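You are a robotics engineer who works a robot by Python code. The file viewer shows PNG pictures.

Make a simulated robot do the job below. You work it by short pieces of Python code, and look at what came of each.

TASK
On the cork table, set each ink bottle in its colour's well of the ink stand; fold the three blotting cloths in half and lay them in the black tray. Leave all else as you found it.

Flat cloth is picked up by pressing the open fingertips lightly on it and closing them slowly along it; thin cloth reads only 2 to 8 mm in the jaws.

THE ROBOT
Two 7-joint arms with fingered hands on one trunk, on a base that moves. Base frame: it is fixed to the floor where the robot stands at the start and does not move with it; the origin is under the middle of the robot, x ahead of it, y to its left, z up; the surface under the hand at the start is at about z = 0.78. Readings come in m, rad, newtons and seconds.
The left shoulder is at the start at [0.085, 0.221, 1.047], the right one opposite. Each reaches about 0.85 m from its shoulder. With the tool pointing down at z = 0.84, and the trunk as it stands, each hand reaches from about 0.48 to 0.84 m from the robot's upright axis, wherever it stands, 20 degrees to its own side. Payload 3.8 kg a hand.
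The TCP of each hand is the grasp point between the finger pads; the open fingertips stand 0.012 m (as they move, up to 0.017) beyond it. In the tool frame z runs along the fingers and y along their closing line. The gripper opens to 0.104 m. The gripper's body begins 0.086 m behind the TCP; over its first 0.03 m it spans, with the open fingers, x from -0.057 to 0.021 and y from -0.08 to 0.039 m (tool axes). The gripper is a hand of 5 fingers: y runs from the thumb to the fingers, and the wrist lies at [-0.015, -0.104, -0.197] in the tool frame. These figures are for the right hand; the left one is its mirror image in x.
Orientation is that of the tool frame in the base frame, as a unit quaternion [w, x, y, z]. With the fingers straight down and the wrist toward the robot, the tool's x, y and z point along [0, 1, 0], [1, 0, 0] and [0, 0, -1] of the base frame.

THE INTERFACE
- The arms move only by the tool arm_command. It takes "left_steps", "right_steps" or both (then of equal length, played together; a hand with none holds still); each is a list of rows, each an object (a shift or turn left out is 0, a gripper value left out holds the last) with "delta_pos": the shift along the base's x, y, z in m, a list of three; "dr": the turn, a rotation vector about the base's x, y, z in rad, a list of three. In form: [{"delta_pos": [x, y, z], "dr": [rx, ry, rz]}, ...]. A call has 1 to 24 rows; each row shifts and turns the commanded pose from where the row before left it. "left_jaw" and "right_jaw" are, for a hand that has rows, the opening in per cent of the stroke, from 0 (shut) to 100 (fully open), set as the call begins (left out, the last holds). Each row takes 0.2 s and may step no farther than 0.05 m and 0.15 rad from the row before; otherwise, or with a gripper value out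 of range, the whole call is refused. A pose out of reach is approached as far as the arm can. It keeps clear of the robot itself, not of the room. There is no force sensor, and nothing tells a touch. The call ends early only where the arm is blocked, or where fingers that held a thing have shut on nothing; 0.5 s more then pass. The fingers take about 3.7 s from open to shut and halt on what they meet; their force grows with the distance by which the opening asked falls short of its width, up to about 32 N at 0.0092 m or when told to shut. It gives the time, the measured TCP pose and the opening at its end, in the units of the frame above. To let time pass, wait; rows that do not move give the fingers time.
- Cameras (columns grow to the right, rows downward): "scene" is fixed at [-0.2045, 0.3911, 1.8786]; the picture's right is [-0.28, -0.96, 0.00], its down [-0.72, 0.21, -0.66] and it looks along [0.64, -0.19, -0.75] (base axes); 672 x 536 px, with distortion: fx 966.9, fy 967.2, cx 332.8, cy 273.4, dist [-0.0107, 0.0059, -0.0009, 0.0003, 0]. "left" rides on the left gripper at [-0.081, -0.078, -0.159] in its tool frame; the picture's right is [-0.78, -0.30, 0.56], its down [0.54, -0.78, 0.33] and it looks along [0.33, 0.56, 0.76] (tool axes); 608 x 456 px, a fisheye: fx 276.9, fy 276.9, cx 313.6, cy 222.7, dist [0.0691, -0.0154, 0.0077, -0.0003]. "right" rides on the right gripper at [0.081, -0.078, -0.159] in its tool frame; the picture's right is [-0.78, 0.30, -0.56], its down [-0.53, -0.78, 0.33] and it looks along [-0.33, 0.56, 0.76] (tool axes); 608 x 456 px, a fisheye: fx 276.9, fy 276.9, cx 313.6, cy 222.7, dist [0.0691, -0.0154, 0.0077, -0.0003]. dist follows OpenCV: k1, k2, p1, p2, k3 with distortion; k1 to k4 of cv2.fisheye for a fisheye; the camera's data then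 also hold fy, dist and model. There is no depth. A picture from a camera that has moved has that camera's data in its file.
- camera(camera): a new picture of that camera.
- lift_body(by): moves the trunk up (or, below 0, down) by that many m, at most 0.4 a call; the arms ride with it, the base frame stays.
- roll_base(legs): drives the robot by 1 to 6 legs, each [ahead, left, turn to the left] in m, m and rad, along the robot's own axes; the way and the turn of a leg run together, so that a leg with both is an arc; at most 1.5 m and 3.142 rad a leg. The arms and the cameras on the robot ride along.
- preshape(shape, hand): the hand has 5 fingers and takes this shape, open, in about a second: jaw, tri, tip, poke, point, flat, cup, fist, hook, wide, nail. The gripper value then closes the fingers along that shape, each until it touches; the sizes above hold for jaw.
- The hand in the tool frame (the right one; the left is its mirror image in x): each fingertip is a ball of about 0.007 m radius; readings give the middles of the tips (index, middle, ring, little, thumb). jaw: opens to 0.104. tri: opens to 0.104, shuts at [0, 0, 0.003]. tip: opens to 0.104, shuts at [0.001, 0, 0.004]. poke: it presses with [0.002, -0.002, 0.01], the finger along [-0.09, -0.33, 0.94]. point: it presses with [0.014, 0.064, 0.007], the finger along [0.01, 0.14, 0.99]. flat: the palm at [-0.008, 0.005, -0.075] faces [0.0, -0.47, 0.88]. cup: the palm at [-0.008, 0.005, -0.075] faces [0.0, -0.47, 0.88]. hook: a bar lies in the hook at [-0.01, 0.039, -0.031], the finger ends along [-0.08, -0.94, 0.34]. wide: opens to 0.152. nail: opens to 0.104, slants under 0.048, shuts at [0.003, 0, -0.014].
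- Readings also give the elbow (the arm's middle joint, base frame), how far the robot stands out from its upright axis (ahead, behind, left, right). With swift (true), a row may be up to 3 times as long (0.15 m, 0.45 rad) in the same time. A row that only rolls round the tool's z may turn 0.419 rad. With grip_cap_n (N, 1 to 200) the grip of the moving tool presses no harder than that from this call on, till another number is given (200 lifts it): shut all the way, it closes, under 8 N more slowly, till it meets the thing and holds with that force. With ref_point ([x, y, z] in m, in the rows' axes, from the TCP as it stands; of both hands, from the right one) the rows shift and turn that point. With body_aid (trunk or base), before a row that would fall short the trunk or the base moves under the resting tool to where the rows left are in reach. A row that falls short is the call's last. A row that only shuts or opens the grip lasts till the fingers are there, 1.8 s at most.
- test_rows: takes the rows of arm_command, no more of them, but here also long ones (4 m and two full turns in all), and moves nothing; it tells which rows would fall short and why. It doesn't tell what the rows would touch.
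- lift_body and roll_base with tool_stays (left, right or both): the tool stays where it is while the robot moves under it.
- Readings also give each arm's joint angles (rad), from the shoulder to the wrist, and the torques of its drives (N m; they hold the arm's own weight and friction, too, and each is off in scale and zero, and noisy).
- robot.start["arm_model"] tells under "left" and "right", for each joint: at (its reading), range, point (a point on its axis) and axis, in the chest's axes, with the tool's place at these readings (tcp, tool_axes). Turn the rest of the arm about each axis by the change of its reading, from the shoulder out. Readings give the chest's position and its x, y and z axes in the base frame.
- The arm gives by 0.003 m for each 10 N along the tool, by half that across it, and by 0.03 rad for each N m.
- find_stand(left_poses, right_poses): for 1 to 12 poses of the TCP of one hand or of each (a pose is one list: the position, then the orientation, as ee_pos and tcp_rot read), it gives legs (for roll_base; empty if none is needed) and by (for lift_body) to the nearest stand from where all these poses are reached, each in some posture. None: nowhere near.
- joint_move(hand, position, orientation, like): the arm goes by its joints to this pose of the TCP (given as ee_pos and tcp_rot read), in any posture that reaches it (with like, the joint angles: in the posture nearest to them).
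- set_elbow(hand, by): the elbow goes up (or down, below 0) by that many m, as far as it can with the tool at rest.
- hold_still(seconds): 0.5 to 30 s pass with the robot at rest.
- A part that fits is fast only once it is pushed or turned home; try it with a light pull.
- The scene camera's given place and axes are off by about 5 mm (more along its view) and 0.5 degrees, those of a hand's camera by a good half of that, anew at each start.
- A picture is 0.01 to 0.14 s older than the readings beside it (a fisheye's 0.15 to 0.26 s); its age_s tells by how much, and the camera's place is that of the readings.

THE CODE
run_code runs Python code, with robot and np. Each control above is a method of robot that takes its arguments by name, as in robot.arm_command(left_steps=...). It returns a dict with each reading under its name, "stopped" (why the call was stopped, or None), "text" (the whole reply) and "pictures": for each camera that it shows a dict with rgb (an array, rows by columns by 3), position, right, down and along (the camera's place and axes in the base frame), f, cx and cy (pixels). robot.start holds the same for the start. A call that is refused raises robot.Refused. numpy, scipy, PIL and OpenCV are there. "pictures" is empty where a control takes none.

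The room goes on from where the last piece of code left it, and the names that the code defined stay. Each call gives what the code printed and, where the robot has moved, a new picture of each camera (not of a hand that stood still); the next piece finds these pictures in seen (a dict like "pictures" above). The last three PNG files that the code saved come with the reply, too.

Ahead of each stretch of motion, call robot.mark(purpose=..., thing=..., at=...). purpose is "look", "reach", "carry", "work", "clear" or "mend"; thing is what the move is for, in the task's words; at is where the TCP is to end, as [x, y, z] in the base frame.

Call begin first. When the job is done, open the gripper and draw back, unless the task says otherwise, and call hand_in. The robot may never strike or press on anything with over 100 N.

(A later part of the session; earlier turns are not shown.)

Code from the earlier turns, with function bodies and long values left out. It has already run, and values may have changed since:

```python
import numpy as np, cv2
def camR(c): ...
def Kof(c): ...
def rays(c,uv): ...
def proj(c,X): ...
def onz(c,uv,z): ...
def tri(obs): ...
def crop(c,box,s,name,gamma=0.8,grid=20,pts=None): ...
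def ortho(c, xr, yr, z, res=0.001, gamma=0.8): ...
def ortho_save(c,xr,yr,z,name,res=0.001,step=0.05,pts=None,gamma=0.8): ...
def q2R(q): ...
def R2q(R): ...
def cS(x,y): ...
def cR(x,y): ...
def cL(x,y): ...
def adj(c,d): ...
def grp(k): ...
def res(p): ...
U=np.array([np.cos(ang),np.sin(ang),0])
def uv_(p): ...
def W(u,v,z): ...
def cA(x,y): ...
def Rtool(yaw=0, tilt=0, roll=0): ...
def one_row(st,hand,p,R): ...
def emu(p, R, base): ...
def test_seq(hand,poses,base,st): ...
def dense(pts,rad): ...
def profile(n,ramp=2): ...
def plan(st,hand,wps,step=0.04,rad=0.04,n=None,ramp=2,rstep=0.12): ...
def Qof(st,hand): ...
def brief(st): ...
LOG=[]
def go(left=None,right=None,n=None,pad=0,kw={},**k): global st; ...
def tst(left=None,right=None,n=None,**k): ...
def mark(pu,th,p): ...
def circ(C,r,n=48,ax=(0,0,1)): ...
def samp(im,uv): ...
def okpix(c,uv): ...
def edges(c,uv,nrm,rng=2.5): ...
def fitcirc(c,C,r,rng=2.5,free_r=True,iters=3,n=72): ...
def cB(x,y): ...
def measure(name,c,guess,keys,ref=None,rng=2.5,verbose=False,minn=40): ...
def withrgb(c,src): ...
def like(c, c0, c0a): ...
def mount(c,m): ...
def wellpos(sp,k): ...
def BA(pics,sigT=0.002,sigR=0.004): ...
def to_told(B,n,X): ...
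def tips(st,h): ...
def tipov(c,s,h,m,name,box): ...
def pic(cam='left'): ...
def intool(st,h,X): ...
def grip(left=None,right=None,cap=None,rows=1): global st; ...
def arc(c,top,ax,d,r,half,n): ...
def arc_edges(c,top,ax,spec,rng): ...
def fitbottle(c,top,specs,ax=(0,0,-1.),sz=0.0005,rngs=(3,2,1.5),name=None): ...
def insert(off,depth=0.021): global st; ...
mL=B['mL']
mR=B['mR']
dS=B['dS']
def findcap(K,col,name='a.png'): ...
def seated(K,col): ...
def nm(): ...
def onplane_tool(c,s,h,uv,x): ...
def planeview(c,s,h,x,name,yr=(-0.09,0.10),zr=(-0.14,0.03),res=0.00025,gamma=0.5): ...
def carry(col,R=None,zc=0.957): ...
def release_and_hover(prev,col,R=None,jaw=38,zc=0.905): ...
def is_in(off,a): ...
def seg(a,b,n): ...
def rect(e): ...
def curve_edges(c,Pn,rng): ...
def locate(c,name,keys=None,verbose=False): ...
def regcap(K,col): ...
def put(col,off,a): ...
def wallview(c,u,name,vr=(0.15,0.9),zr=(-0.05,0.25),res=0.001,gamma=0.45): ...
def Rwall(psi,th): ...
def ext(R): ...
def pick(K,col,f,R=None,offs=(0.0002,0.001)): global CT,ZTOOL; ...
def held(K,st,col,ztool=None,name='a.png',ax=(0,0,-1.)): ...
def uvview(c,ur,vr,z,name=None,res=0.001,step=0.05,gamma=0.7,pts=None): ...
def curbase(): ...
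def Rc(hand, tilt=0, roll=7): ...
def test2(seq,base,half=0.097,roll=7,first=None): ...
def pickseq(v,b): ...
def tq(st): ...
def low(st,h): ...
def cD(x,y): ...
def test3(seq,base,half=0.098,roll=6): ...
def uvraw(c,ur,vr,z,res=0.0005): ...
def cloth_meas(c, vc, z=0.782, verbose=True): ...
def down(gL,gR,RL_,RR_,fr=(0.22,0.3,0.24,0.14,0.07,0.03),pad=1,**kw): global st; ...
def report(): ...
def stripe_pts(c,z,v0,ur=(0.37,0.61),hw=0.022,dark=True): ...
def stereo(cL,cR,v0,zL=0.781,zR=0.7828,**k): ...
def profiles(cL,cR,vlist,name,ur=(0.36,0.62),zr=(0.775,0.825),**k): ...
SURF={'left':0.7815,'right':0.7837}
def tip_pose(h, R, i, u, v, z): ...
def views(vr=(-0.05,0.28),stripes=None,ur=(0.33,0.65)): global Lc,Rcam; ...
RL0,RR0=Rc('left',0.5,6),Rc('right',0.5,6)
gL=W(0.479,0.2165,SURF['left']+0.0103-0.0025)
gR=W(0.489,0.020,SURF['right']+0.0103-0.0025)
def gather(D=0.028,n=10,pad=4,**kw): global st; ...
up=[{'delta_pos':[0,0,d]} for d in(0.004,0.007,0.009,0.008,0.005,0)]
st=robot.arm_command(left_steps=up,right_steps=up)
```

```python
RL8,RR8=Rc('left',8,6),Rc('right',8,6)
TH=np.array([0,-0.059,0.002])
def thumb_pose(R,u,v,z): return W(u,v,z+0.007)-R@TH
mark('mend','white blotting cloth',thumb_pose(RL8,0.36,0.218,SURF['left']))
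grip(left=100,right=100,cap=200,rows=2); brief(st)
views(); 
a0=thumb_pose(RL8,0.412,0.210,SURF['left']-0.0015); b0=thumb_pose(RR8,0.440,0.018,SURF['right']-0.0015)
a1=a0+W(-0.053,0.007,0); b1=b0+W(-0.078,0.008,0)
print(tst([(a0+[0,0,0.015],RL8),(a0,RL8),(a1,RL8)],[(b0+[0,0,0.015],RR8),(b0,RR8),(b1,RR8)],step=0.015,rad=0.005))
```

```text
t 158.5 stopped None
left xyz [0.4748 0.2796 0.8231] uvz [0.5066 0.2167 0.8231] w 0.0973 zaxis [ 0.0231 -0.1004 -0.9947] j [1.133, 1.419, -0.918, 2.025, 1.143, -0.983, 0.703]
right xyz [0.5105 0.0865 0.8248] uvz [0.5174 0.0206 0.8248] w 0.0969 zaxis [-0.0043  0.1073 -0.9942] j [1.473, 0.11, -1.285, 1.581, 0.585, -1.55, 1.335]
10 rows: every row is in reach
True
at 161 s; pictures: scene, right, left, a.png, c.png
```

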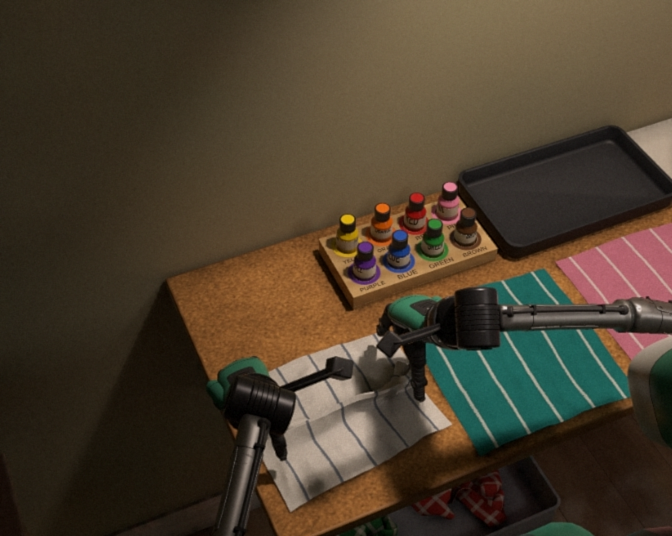

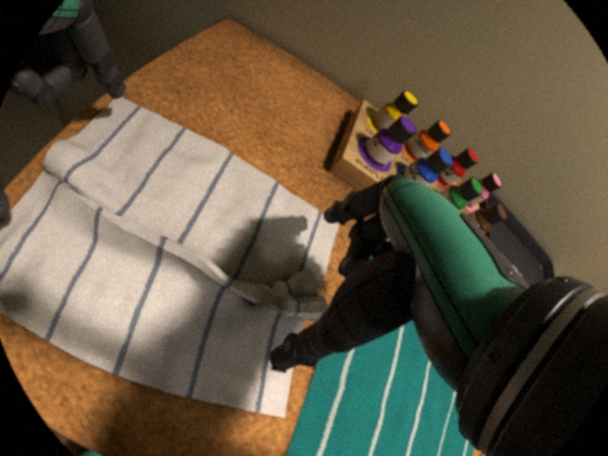

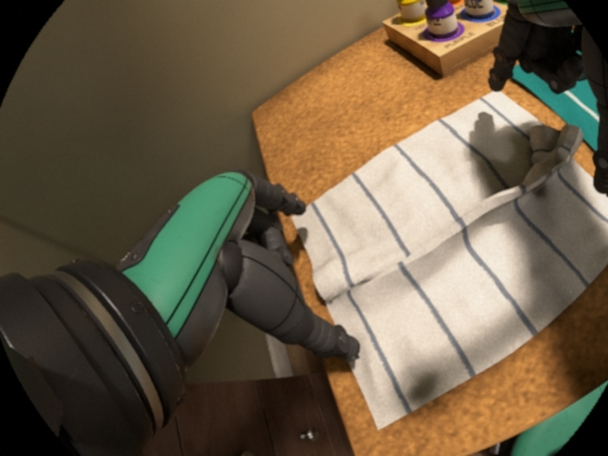

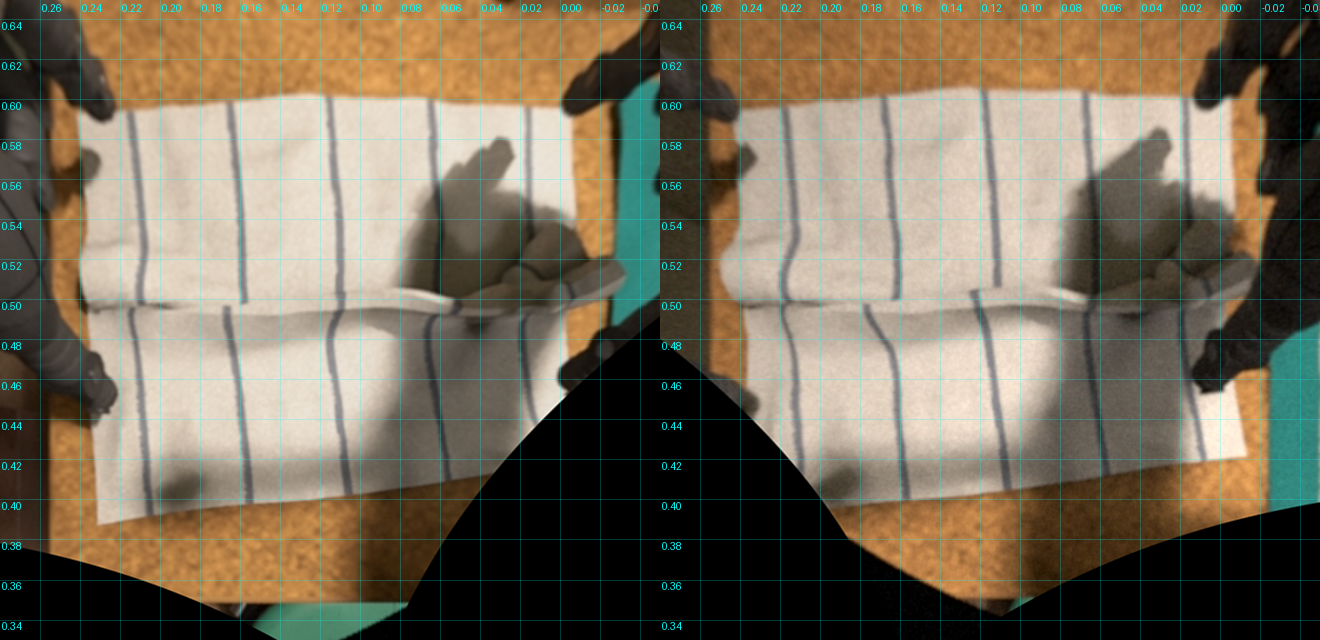

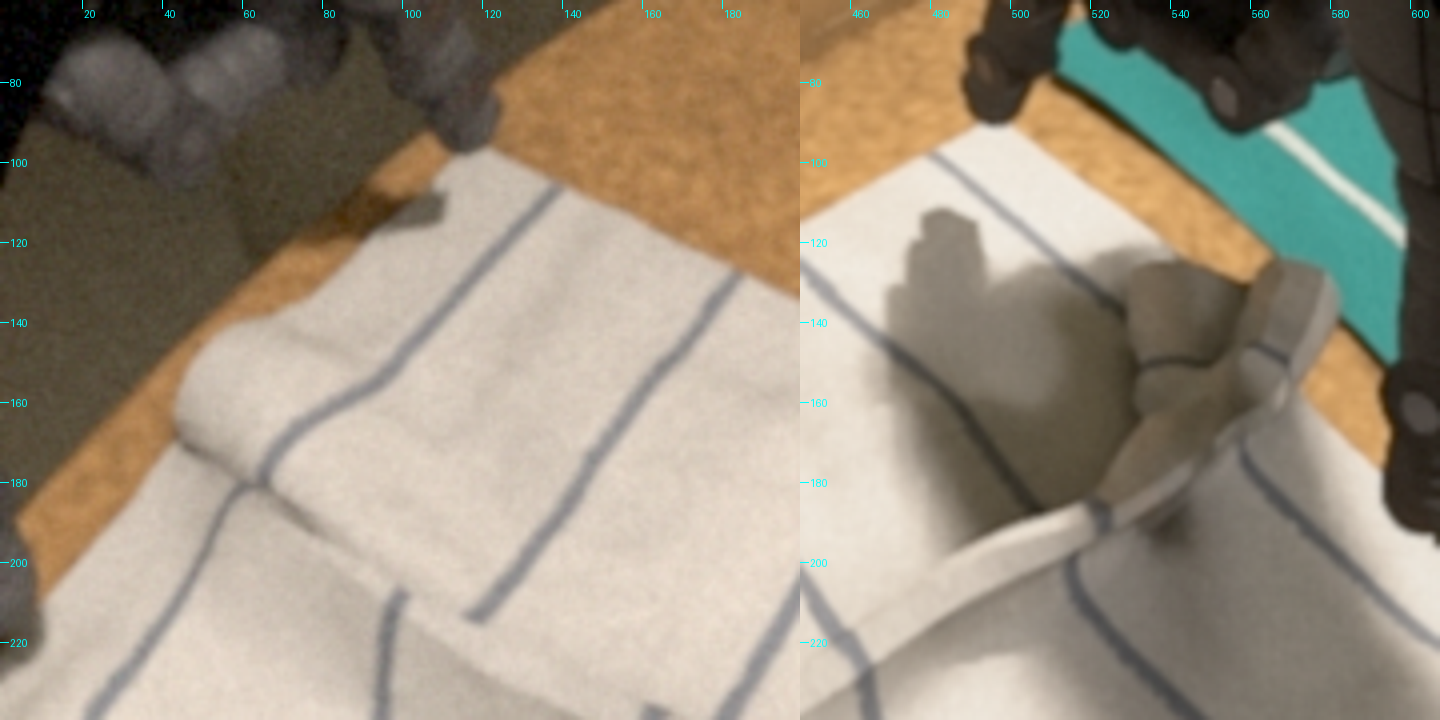

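```python
mark('mend','white blotting cloth',a1)
go([(a0+[0,0,0.02],RL8),(a0,RL8)],[(b0+[0,0,0.02],RR8),(b0,RR8)],step=0.014,rad=0.015,ramp=3); brief(st)
if st['stopped'] is None:
    f=np.diff(profile(9,2)); e=[{'delta_pos':(W(du,0,dz)).tolist()} for du,dz in((-0.001,0.001),(0,0.0012),(0,0.003),(0,0.008))]
    st=robot.arm_command(left_steps=[{'delta_pos':((a1-a0)*x).tolist()} for x in f]+e,right_steps=[{'delta_pos':((b1-b0)*x).tolist()} for x in f]+e); LOG.append(st); brief(st)
if st['stopped'] is None:
    Lw=[(W(0.44,0.216,0.822),None),(W(0.472,0.216,0.808),RL0)]; Rw=[(W(0.44,0.025,0.823),None),(W(0.474,0.02,0.81),RR0)]
    mark('reach','white blotting cloth',W(0.472,0.216,0.792))
    go(Lw,Rw,n=9,rad=0.015,pad=4,kw=dict(left_jaw=36,right_jaw=36)); report()
views(stripes=(0.166,0.116,0.066))
```

```text
t 163.1 stopped None
left xyz [0.4394 0.2687 0.7979] uvz [0.4701 0.2104 0.7979] w 0.0973 zaxis [ 0.1504 -0.0856 -0.9849] j [1.009, 1.613, -0.995, 2.229, 0.871, -0.721, 0.983]
right xyz [0.4923 0.0816 0.8005] uvz [0.4987 0.018  0.8005] w 0.1014 zaxis [ 0.1231  0.1201 -0.9851] j [1.415, 0.159, -1.381, 1.719, 0.405, -1.545, 1.449]
t 166.4 stopped None
left xyz [0.3845 0.2689 0.8107] uvz [0.4157 0.2176 0.8107] w 0.0992 zaxis [ 0.1503 -0.083  -0.9852] j [0.993, 1.859, -1.031, 2.405, 0.853, -0.604, 1.077]
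right xyz [0.4124 0.0789 0.8132] uvz [0.4191 0.0256 0.8132] w 0.0992 zaxis [ 0.1259  0.1175 -0.9851] j [1.393, 0.136, -1.419, 1.941, 0.377, -1.754, 1.569]
t 169.0 stopped None
left xyz [0.4413 0.2744 0.8078] uvz [0.4727 0.2158 0.8078] w 0.0359 zaxis [ 0.0251 -0.1017 -0.9945] j [1.004, 1.545, -0.876, 2.15, 1.107, -0.894, 0.796]
right xyz [0.4679 0.0807 0.8094] uvz [0.4744 0.0203 0.8094] w 0.0366 zaxis [ 0.0012  0.1133 -0.9936] j [1.417, 0.141, -1.318, 1.737, 0.532, -1.621, 1.428]
left tq [7.47, 7.37, 7.47, 0.7, -0.38, 0.49, 0.0] tip bottoms [0.7969 0.8472 0.8527 0.8583 0.7979] [[-0.0006, 0.0254, 0.0043], [0.0087, -0.0037, -0.0476], [0.0254, -0.0071, -0.0549], [0.0366, -0.0082, -0.0617], [-0.0001, -0.0272, 0.0026]]
right tq [15.05, -4.01, 6.63, 3.31, -0.7, 0.42, -0.11] tip bottoms [0.7985 0.848  0.8542 0.8599 0.799 ] [[-0.0009, 0.0249, 0.0042], [-0.0103, -0.0044, -0.0471], [-0.0253, -0.0064, -0.0551], [-0.0357, -0.0086, -0.062], [-0.0002, -0.0272, 0.003]]
at 169 s; pictures: scene, right, left, a.png, c.png, b.png
```

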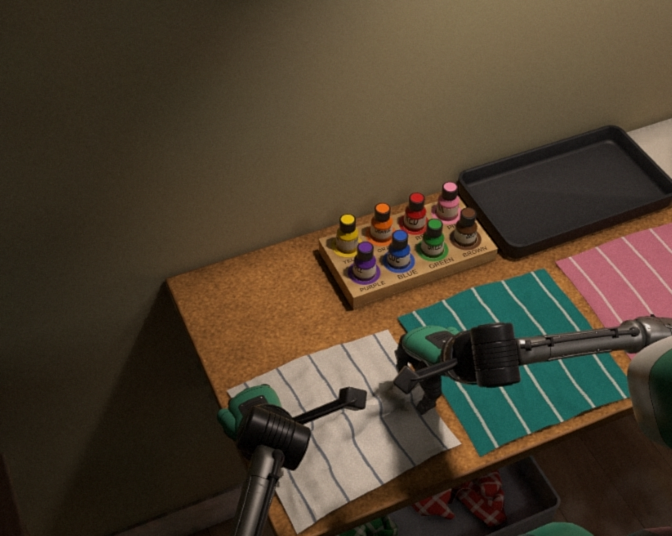

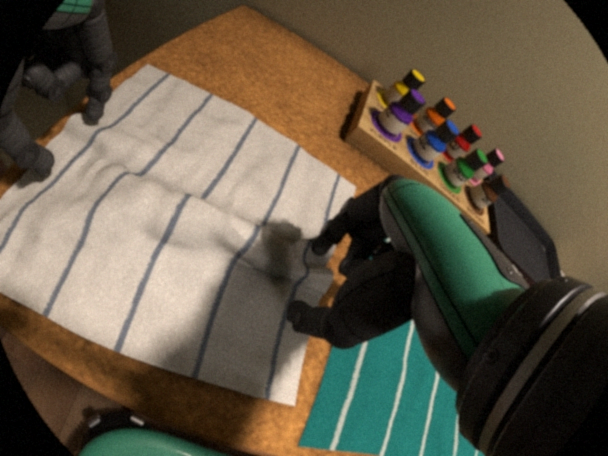

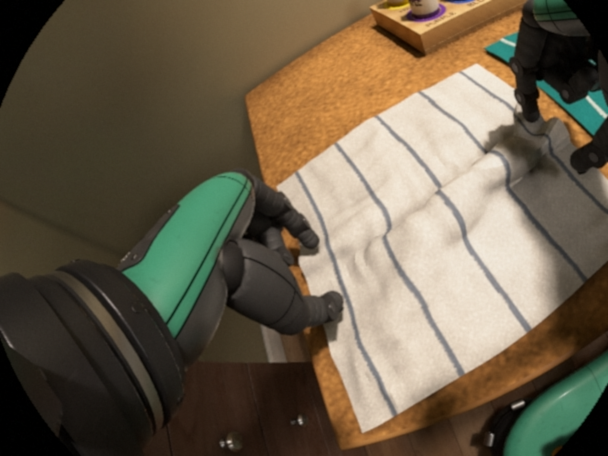

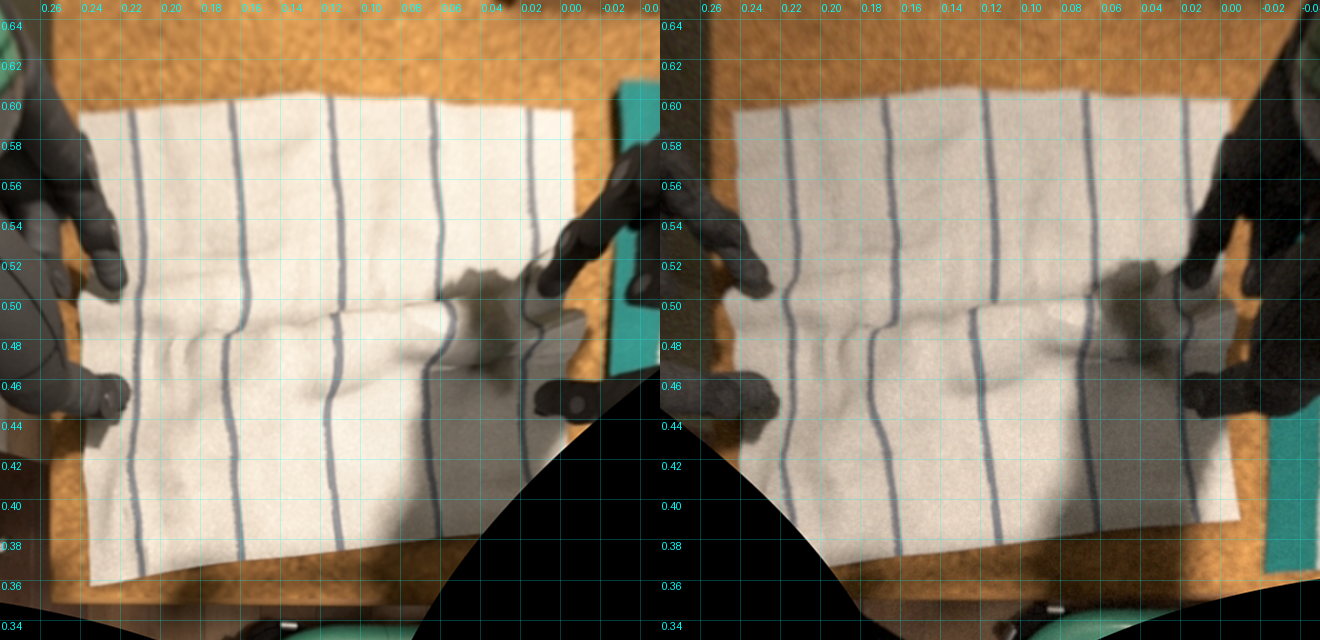

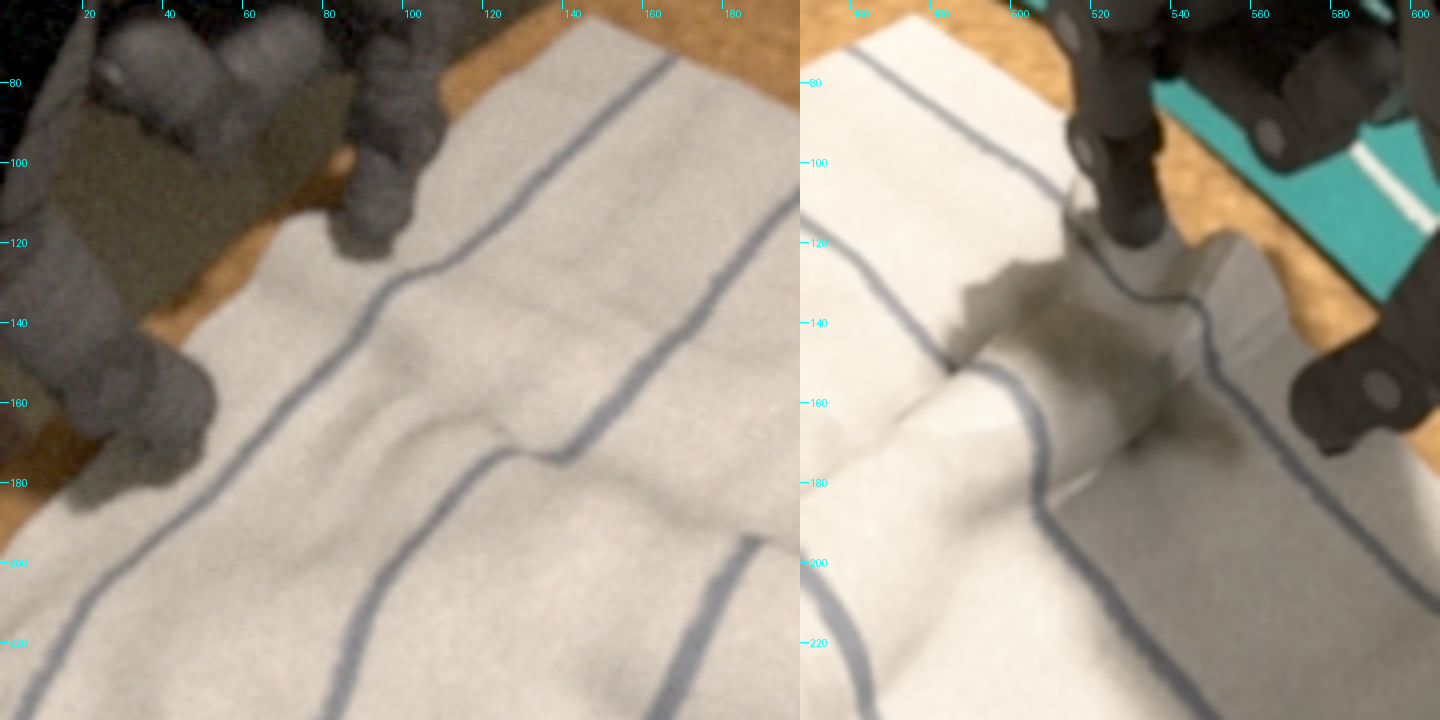

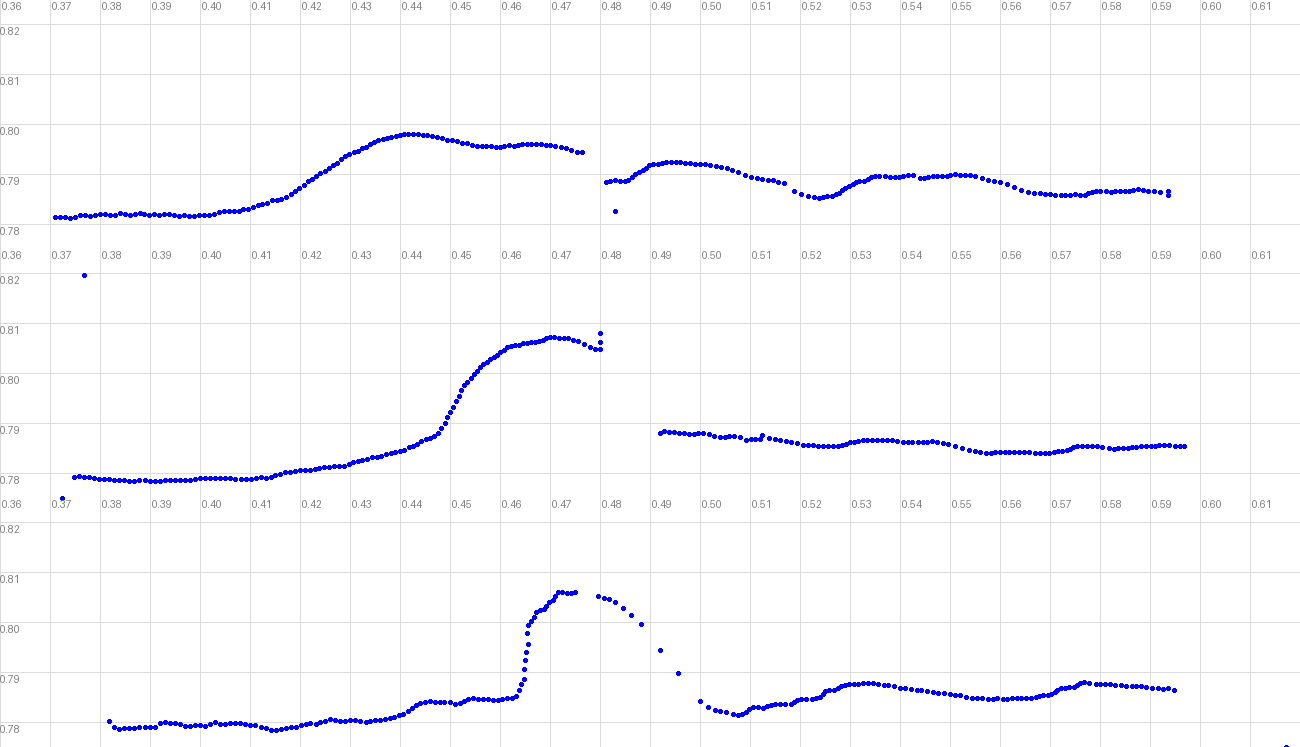

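```python
RLm,RRm=Rc('left',0,6),Rc('right',0,6)
gL=W(0.478,0.213,SURF['left']+0.0105-0.0035); gR=W(0.495,0.025,SURF['right']+0.0105-0.0035)
go([(gL+[0,0,0.022],RLm)],[(gR+[0,0,0.024],RRm)],n=4,kw=dict(left_jaw=52,right_jaw=42))
down(gL,gR,RLm,RRm,fr=(0.2,0.3,0.25,0.15,0.1)); report()
mark('work','white blotting cloth',gL)
grip(left=12,right=12,rows=2); report()
views(stripes=(0.166,0.116,0.066))
```

```text
t 171.6 stopped None
left xyz [0.4465 0.2718 0.7919] uvz [0.4776 0.2125 0.7919] w 0.0525 zaxis [ 0.0095 -0.1069 -0.9942] j [0.984, 1.491, -0.885, 2.108, 1.084, -0.897, 0.78]
right xyz [0.4879 0.0884 0.7947] uvz [0.4952 0.0253 0.7947] w 0.0425 zaxis [-0.0099  0.1097 -0.9939] j [1.403, 0.11, -1.316, 1.625, 0.524, -1.555, 1.382]
left tq [5.68, 5.94, 5.1, 0.86, -0.04, 0.02, -0.09] tip bottoms [0.7807 0.8313 0.8368 0.8424 0.7819] [[0.0001, 0.0338, 0.0041], [0.0087, -0.0037, -0.0476], [0.0254, -0.0071, -0.0549], [0.0366, -0.0082, -0.0617], [0.0006, -0.0354, 0.0031]]
right tq [12.95, -4.37, 4.95, 2.49, 0.01, 0.25, -0.19] tip bottoms [0.7839 0.8334 0.8397 0.8454 0.7847] [[-0.0001, 0.0291, 0.0039], [-0.0103, -0.0044, -0.0471], [-0.0253, -0.0064, -0.0551], [-0.0357, -0.0086, -0.062], [-0.0004, -0.029, 0.0028]]
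t 173.1 stopped None
left xyz [0.446  0.2718 0.7919] uvz [0.4771 0.2126 0.7919] w 0.0137 zaxis [ 0.0095 -0.1069 -0.9942] j [0.983, 1.494, -0.885, 2.11, 1.084, -0.895, 0.784]
right xyz [0.4874 0.089  0.7933] uvz [0.4948 0.026  0.7933] w 0.0104 zaxis [-0.0099  0.1097 -0.9939] j [1.401, 0.11, -1.318, 1.627, 0.52, -1.553, 1.386]
left tq [5.64, 6.78, 4.99, 1.19, -0.1, 0.06, -0.08] tip bottoms [0.7852 0.8387 0.8447 0.8479 0.785 ] [[-0.0021, 0.005, -0.0001], [0.0077, -0.0037, -0.0549], [0.025, -0.0072, -0.0628], [0.0363, -0.0068, -0.0673], [-0.0009, -0.0093, 0.0]]
right tq [13.42, -3.31, 4.88, 1.92, -0.31, 0.15, -0.28] tip bottoms [0.7848 0.8395 0.8468 0.85   0.7849] [[0.0017, 0.0042, 0.0017], [-0.0081, -0.0032, -0.0544], [-0.0238, -0.0063, -0.0635], [-0.0368, -0.008, -0.0682], [-0.0001, -0.0106, 0.0014]]
at 173 s; pictures: scene, right, left, a.png, c.png, b.png
```

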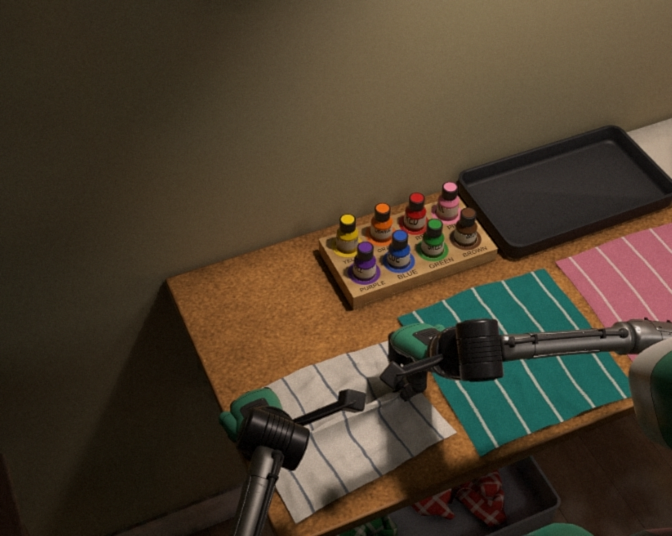

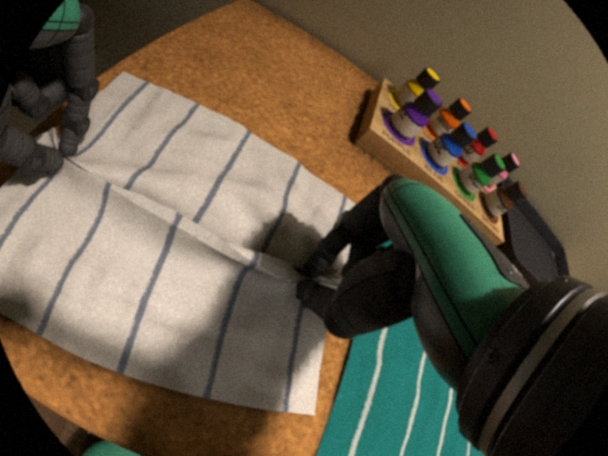

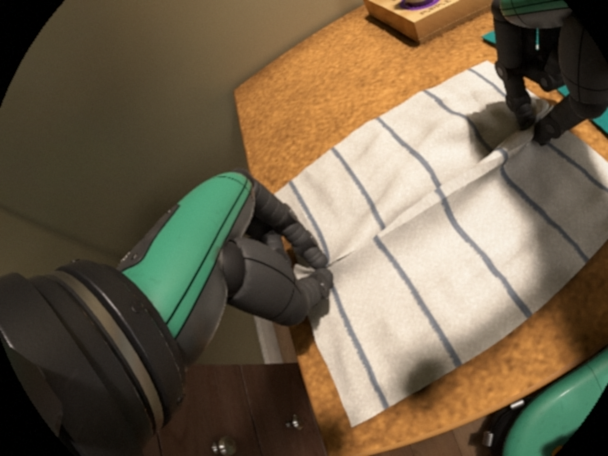

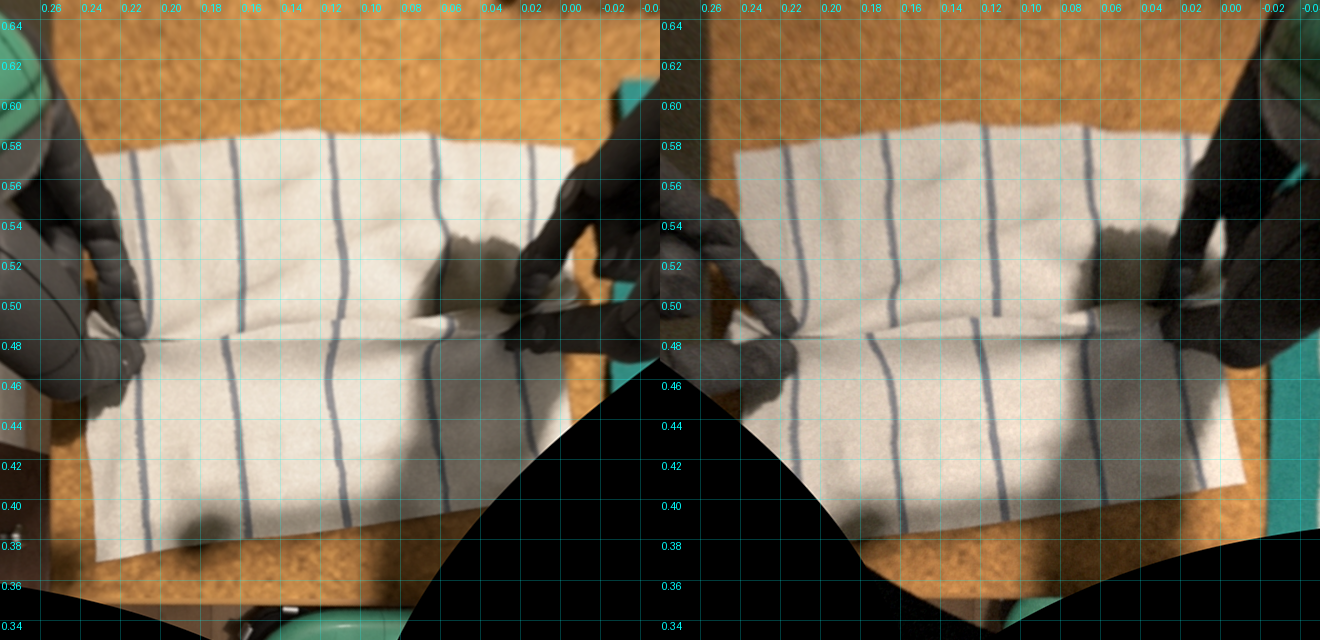

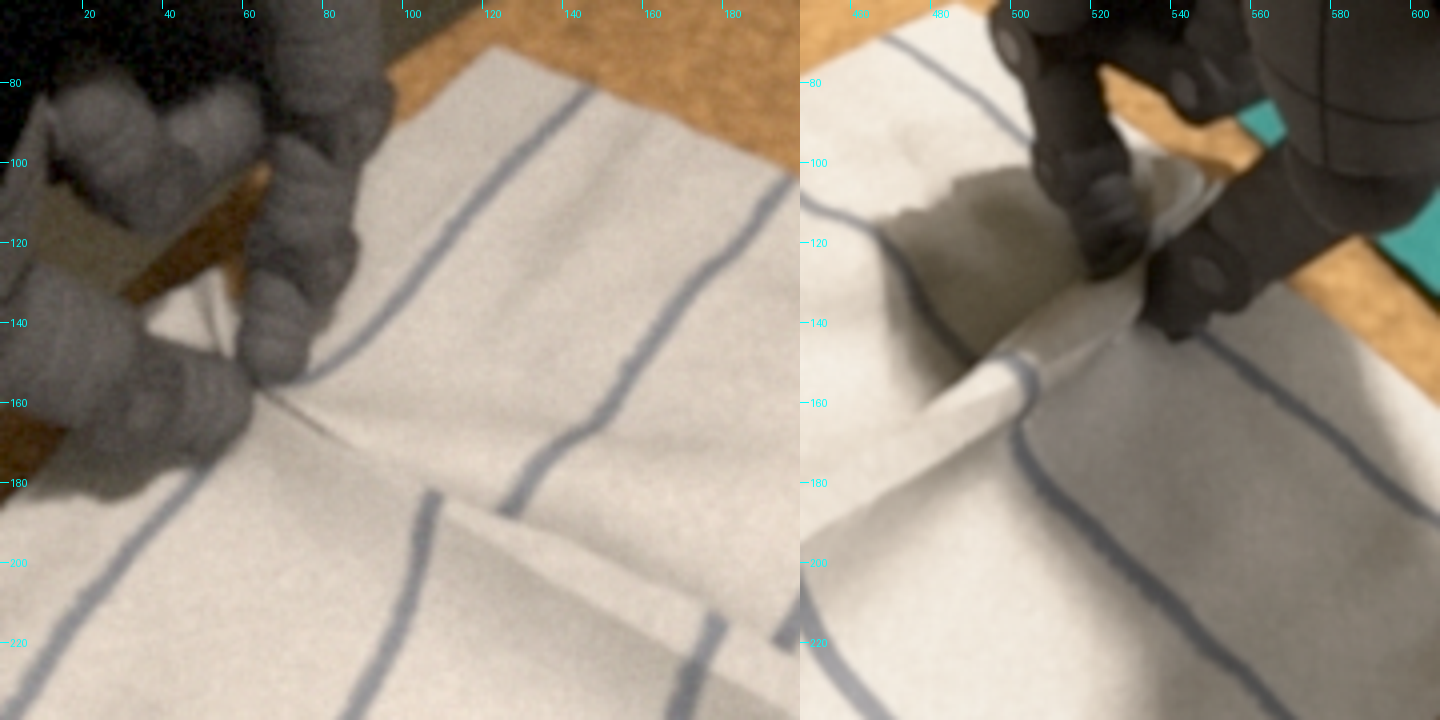

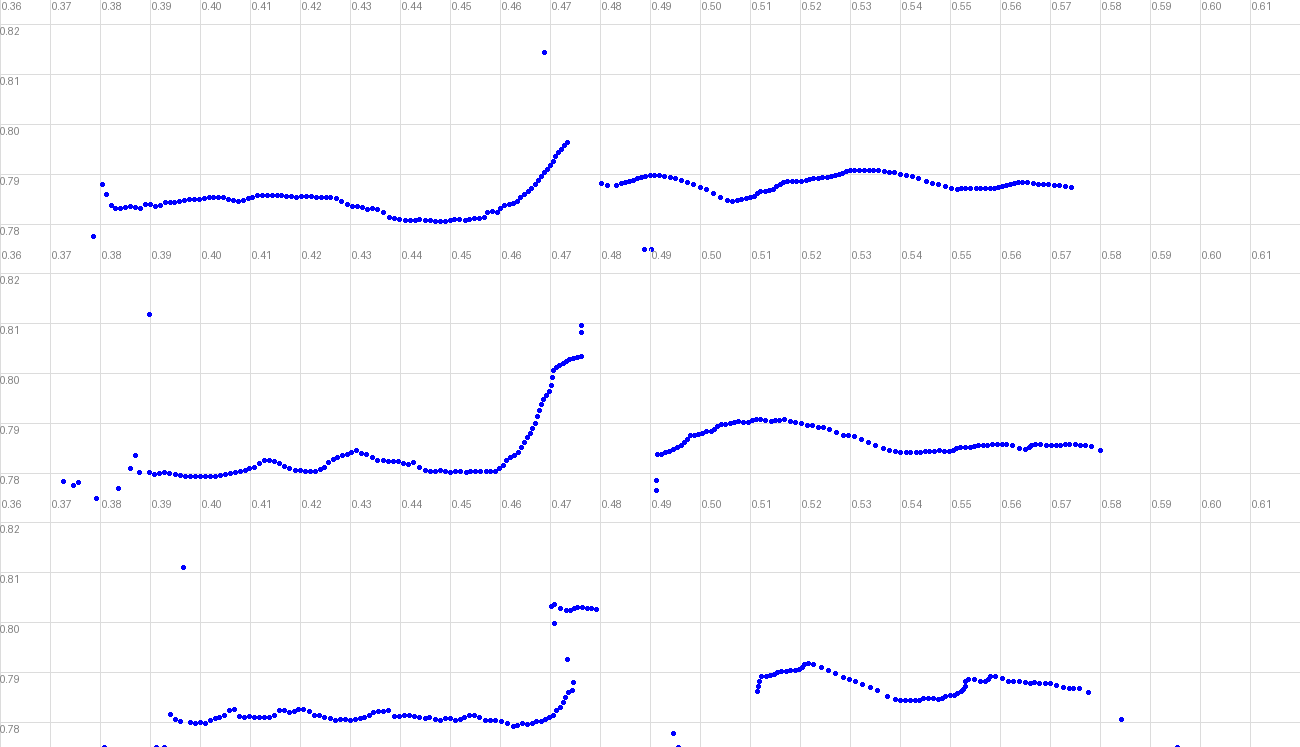

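```python
grip(left=0,right=0,cap=15,rows=1); report()
up=[{'delta_pos':[0,0,d]} for d in(0.002,0.003,0.005,0.007,0.008,0.008,0.005,0)]
st=robot.arm_command(left_steps=up,right_steps=up); LOG.append(st); report()
views(stripes=(0.166,0.116,0.066))
```

```text
t 173.9 stopped None
left xyz [0.4462 0.2717 0.7926] uvz [0.4773 0.2125 0.7926] w 0.0085 zaxis [ 0.0108 -0.1054 -0.9944] j [0.984, 1.494, -0.883, 2.11, 1.084, -0.897, 0.782]
right xyz [0.4859 0.0893 0.7939] uvz [0.4933 0.0265 0.7939] w 0.0059 zaxis [-0.0131  0.1123 -0.9936] j [1.403, 0.11, -1.316, 1.627, 0.525, -1.555, 1.384]
left tq [4.96, 6.43, 4.46, 1.05, -0.08, -0.07, -0.08] tip bottoms [0.784  0.8437 0.8488 0.8528 0.7841] [[-0.0018, 0.0037, 0.0018], [0.0079, -0.0018, -0.0593], [0.0246, -0.0045, -0.0662], [0.0367, -0.0047, -0.0715], [-0.0001, -0.0096, 0.0015]]
right tq [13.41, -2.38, 4.92, 1.06, -0.93, -0.04, -0.23] tip bottoms [0.786  0.8435 0.8492 0.8517 0.7852] [[0.0113, 0.0006, 0.0022], [-0.0081, -0.0027, -0.0579], [-0.0242, -0.0053, -0.0655], [-0.0372, -0.005, -0.0695], [0.0002, -0.0096, 0.0017]]
t 176.2 stopped None
left xyz [0.4463 0.2714 0.8264] uvz [0.4773 0.2122 0.8264] w 0.0063 zaxis [ 0.0065 -0.1043 -0.9945] j [1.031, 1.508, -0.831, 2.129, 1.168, -0.977, 0.749]
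right xyz [0.4887 0.0883 0.8288] uvz [0.496  0.0251 0.8288] w 0.0041 zaxis [-0.0125  0.1067 -0.9942] j [1.459, 0.101, -1.276, 1.641, 0.576, -1.613, 1.367]
left tq [7.68, 6.23, 7.66, 0.54, -0.35, 0.52, -0.02] tip bottoms [0.8182 0.8776 0.8827 0.8867 0.818 ] [[-0.0059, 0.0033, 0.0018], [0.0078, -0.0024, -0.0593], [0.0246, -0.0045, -0.0662], [0.0367, -0.0047, -0.0715], [-0.003, -0.0106, 0.0018]]
right tq [15.33, -4.62, 6.3, 2.83, -0.72, 0.5, -0.17] tip bottoms [0.8193 0.8804 0.8843 0.8869 0.8204] [[0.0033, 0.0051, 0.0029], [-0.0077, -0.0019, -0.0598], [-0.0242, -0.0053, -0.0655], [-0.0372, -0.005, -0.0695], [-0.0066, -0.0072, 0.0007]]
at 176 s; pictures: scene, right, left, a.png, c.png, b.png
```

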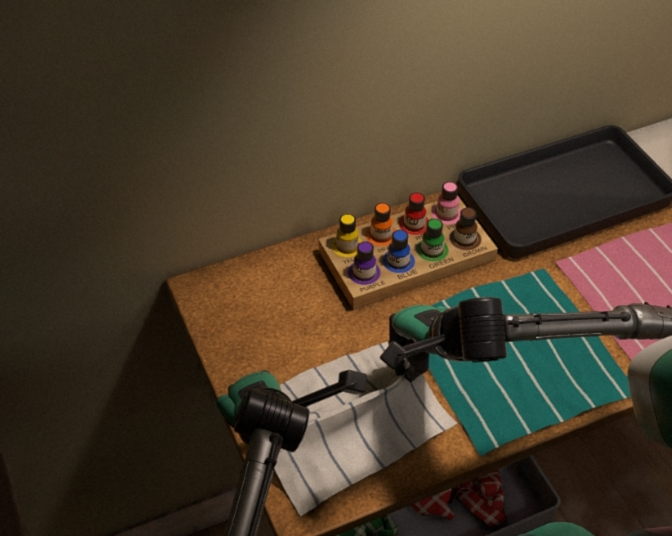

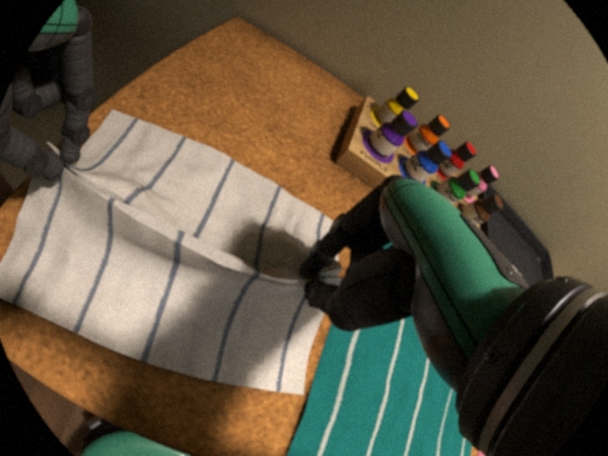

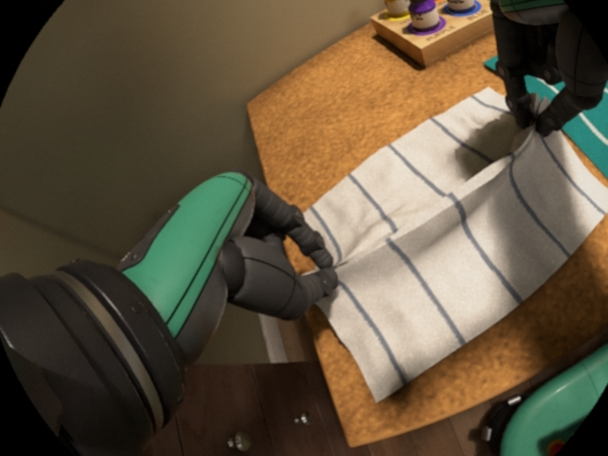

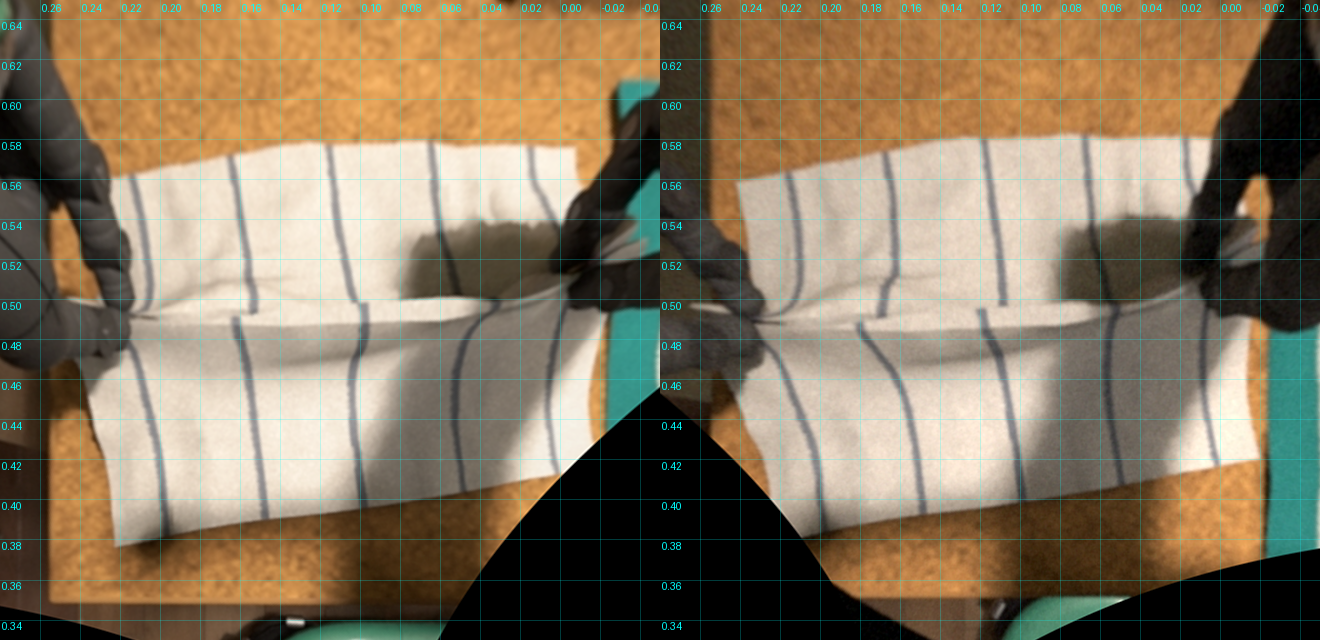

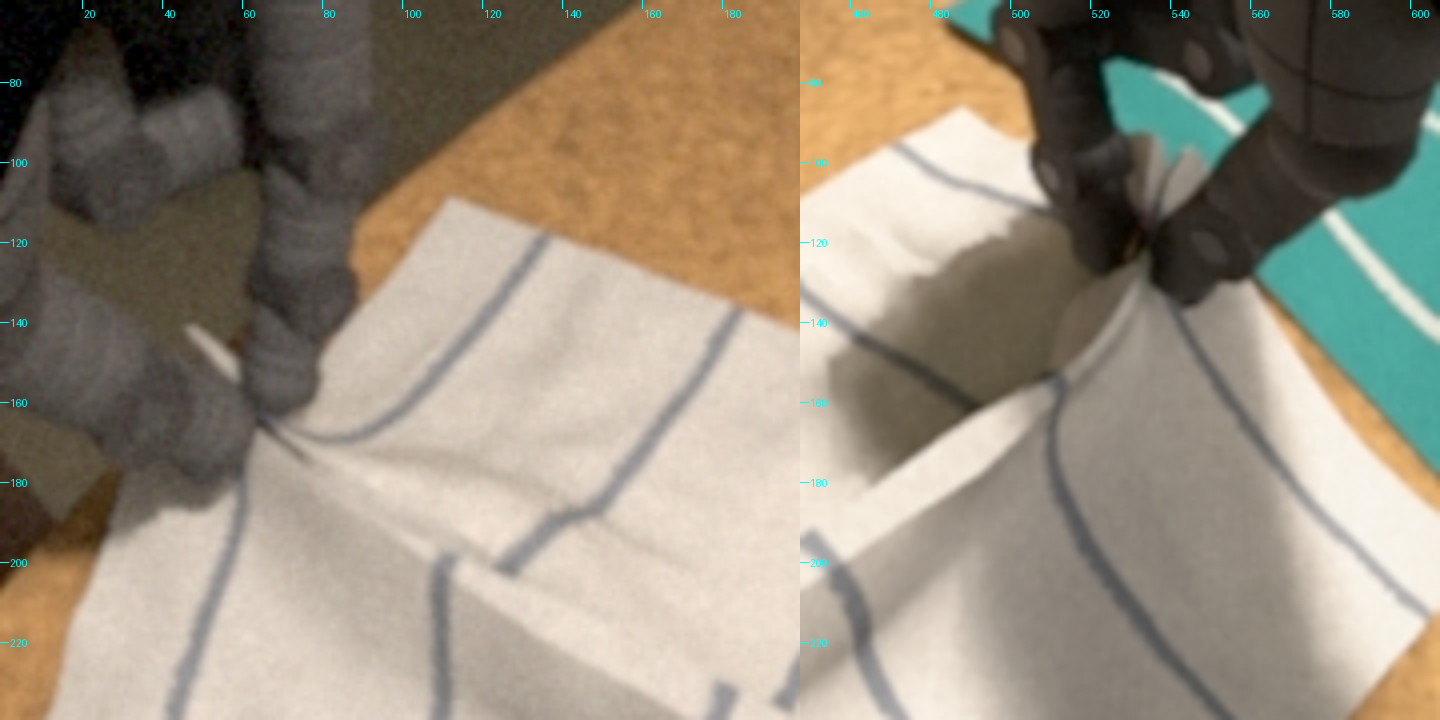

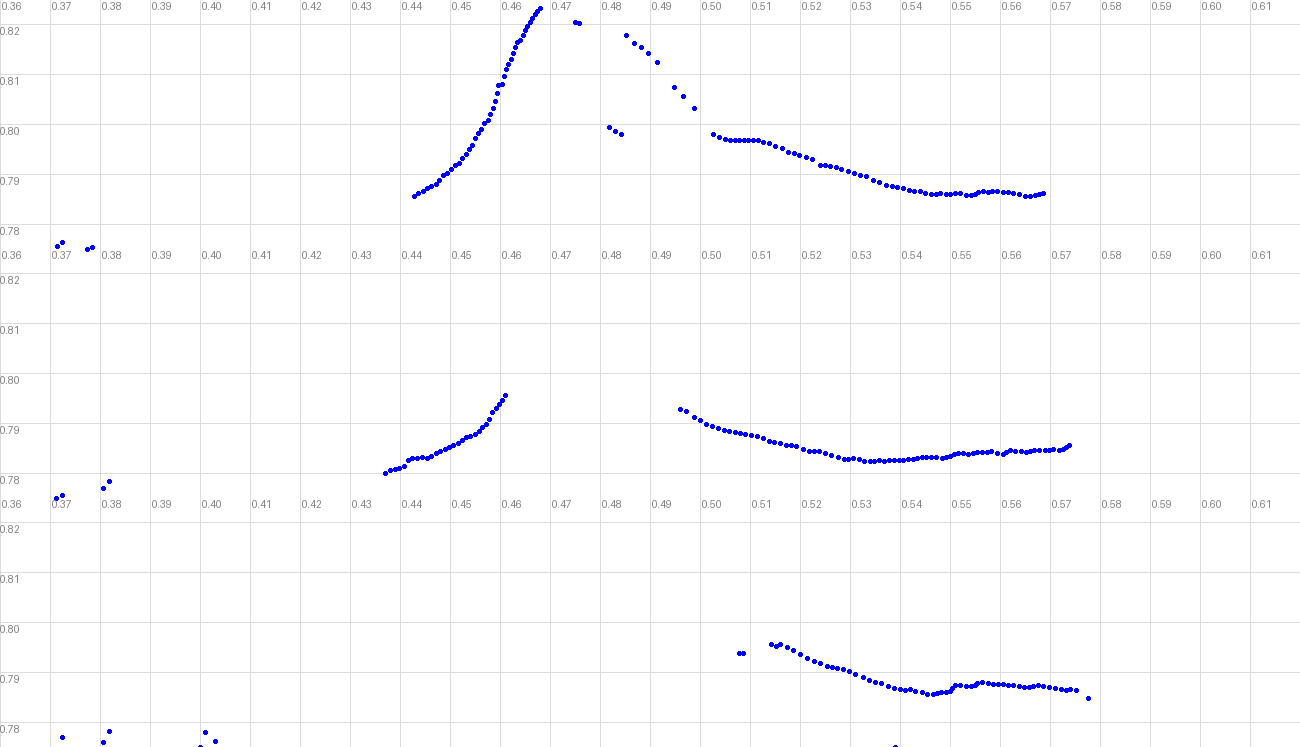

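```python
def pair(u,v,z,t,half,dz=0.002,du=0.0,roll=6): return (W(u,v+half,z),Rc('left',t,roll)),(W(u+du,v-half,z+dz),Rc('right',t,roll))
def gop(seq,half,**k):
    pp=[pair(*s,half) for s in seq]; return go([p[0] for p in pp],[p[1] for p in pp],**k)
def tstp(seq,half,**k):
    pp=[pair(*s,half) for s in seq]; return tst([p[0] for p in pp],[p[1] for p in pp],**k)
HW=0.0955
seq=[(0.488,0.117,0.87,3),(0.51,0.11,0.945,12)]
if tstp(seq,HW,step=0.016,rad=0.03):
    mark('work','white blotting cloth',pair(*seq[-1],HW)[0][0])
    gop(seq,HW,step=0.016,rad=0.03,pad=2,kw=dict(grip_cap_n=9)); report(); print('elbow',uv_(np.array(st['left_elbow'])))
    Lc=mount(pic('left'),mL); Rcam=mount(pic('right'),mR); Sa=adj(pic('scene'),dS)
    crop(Sa,(200,260,480,500),4,'a.png')
```

```text
10 rows: every row is in reach
t 178.7 stopped None
left xyz [0.4798 0.2696 0.9459] uvz [0.5103 0.2061 0.9459] w 0.0022 zaxis [ 0.2229 -0.078  -0.9717] j [1.164, 1.487, -0.674, 2.145, 1.185, -1.052, 0.754]
right xyz [0.5034 0.0797 0.9471] uvz [0.5095 0.0147 0.9471] w 0.0019 zaxis [ 0.1868  0.1271 -0.9741] j [1.63, 0.108, -1.19, 1.731, 0.557, -1.723, 1.332]
left tq [7.55, 6.38, 7.58, -0.21, -0.5, 0.63, -0.01] tip bottoms [0.937  0.9952 0.9997 1.0036 0.9328] [[-0.0014, 0.0042, 0.003], [0.0078, -0.0024, -0.0593], [0.0246, -0.0045, -0.0662], [0.0367, -0.0047, -0.0715], [-0.0002, -0.0099, 0.0041]]
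right tq [15.81, -2.31, 7.12, 2.0, -0.89, 0.49, -0.16] tip bottoms [0.9381 0.9972 1.0004 1.0031 0.9358] [[0.002, 0.0036, 0.003], [-0.0077, -0.0019, -0.0598], [-0.0242, -0.0053, -0.0655], [-0.0372, -0.005, -0.0695], [-0.0049, -0.0063, 0.0026]]
elbow [[0.0944 0.4112 1.04  ]]
at 180 s; pictures: scene, right, left, a.png
```

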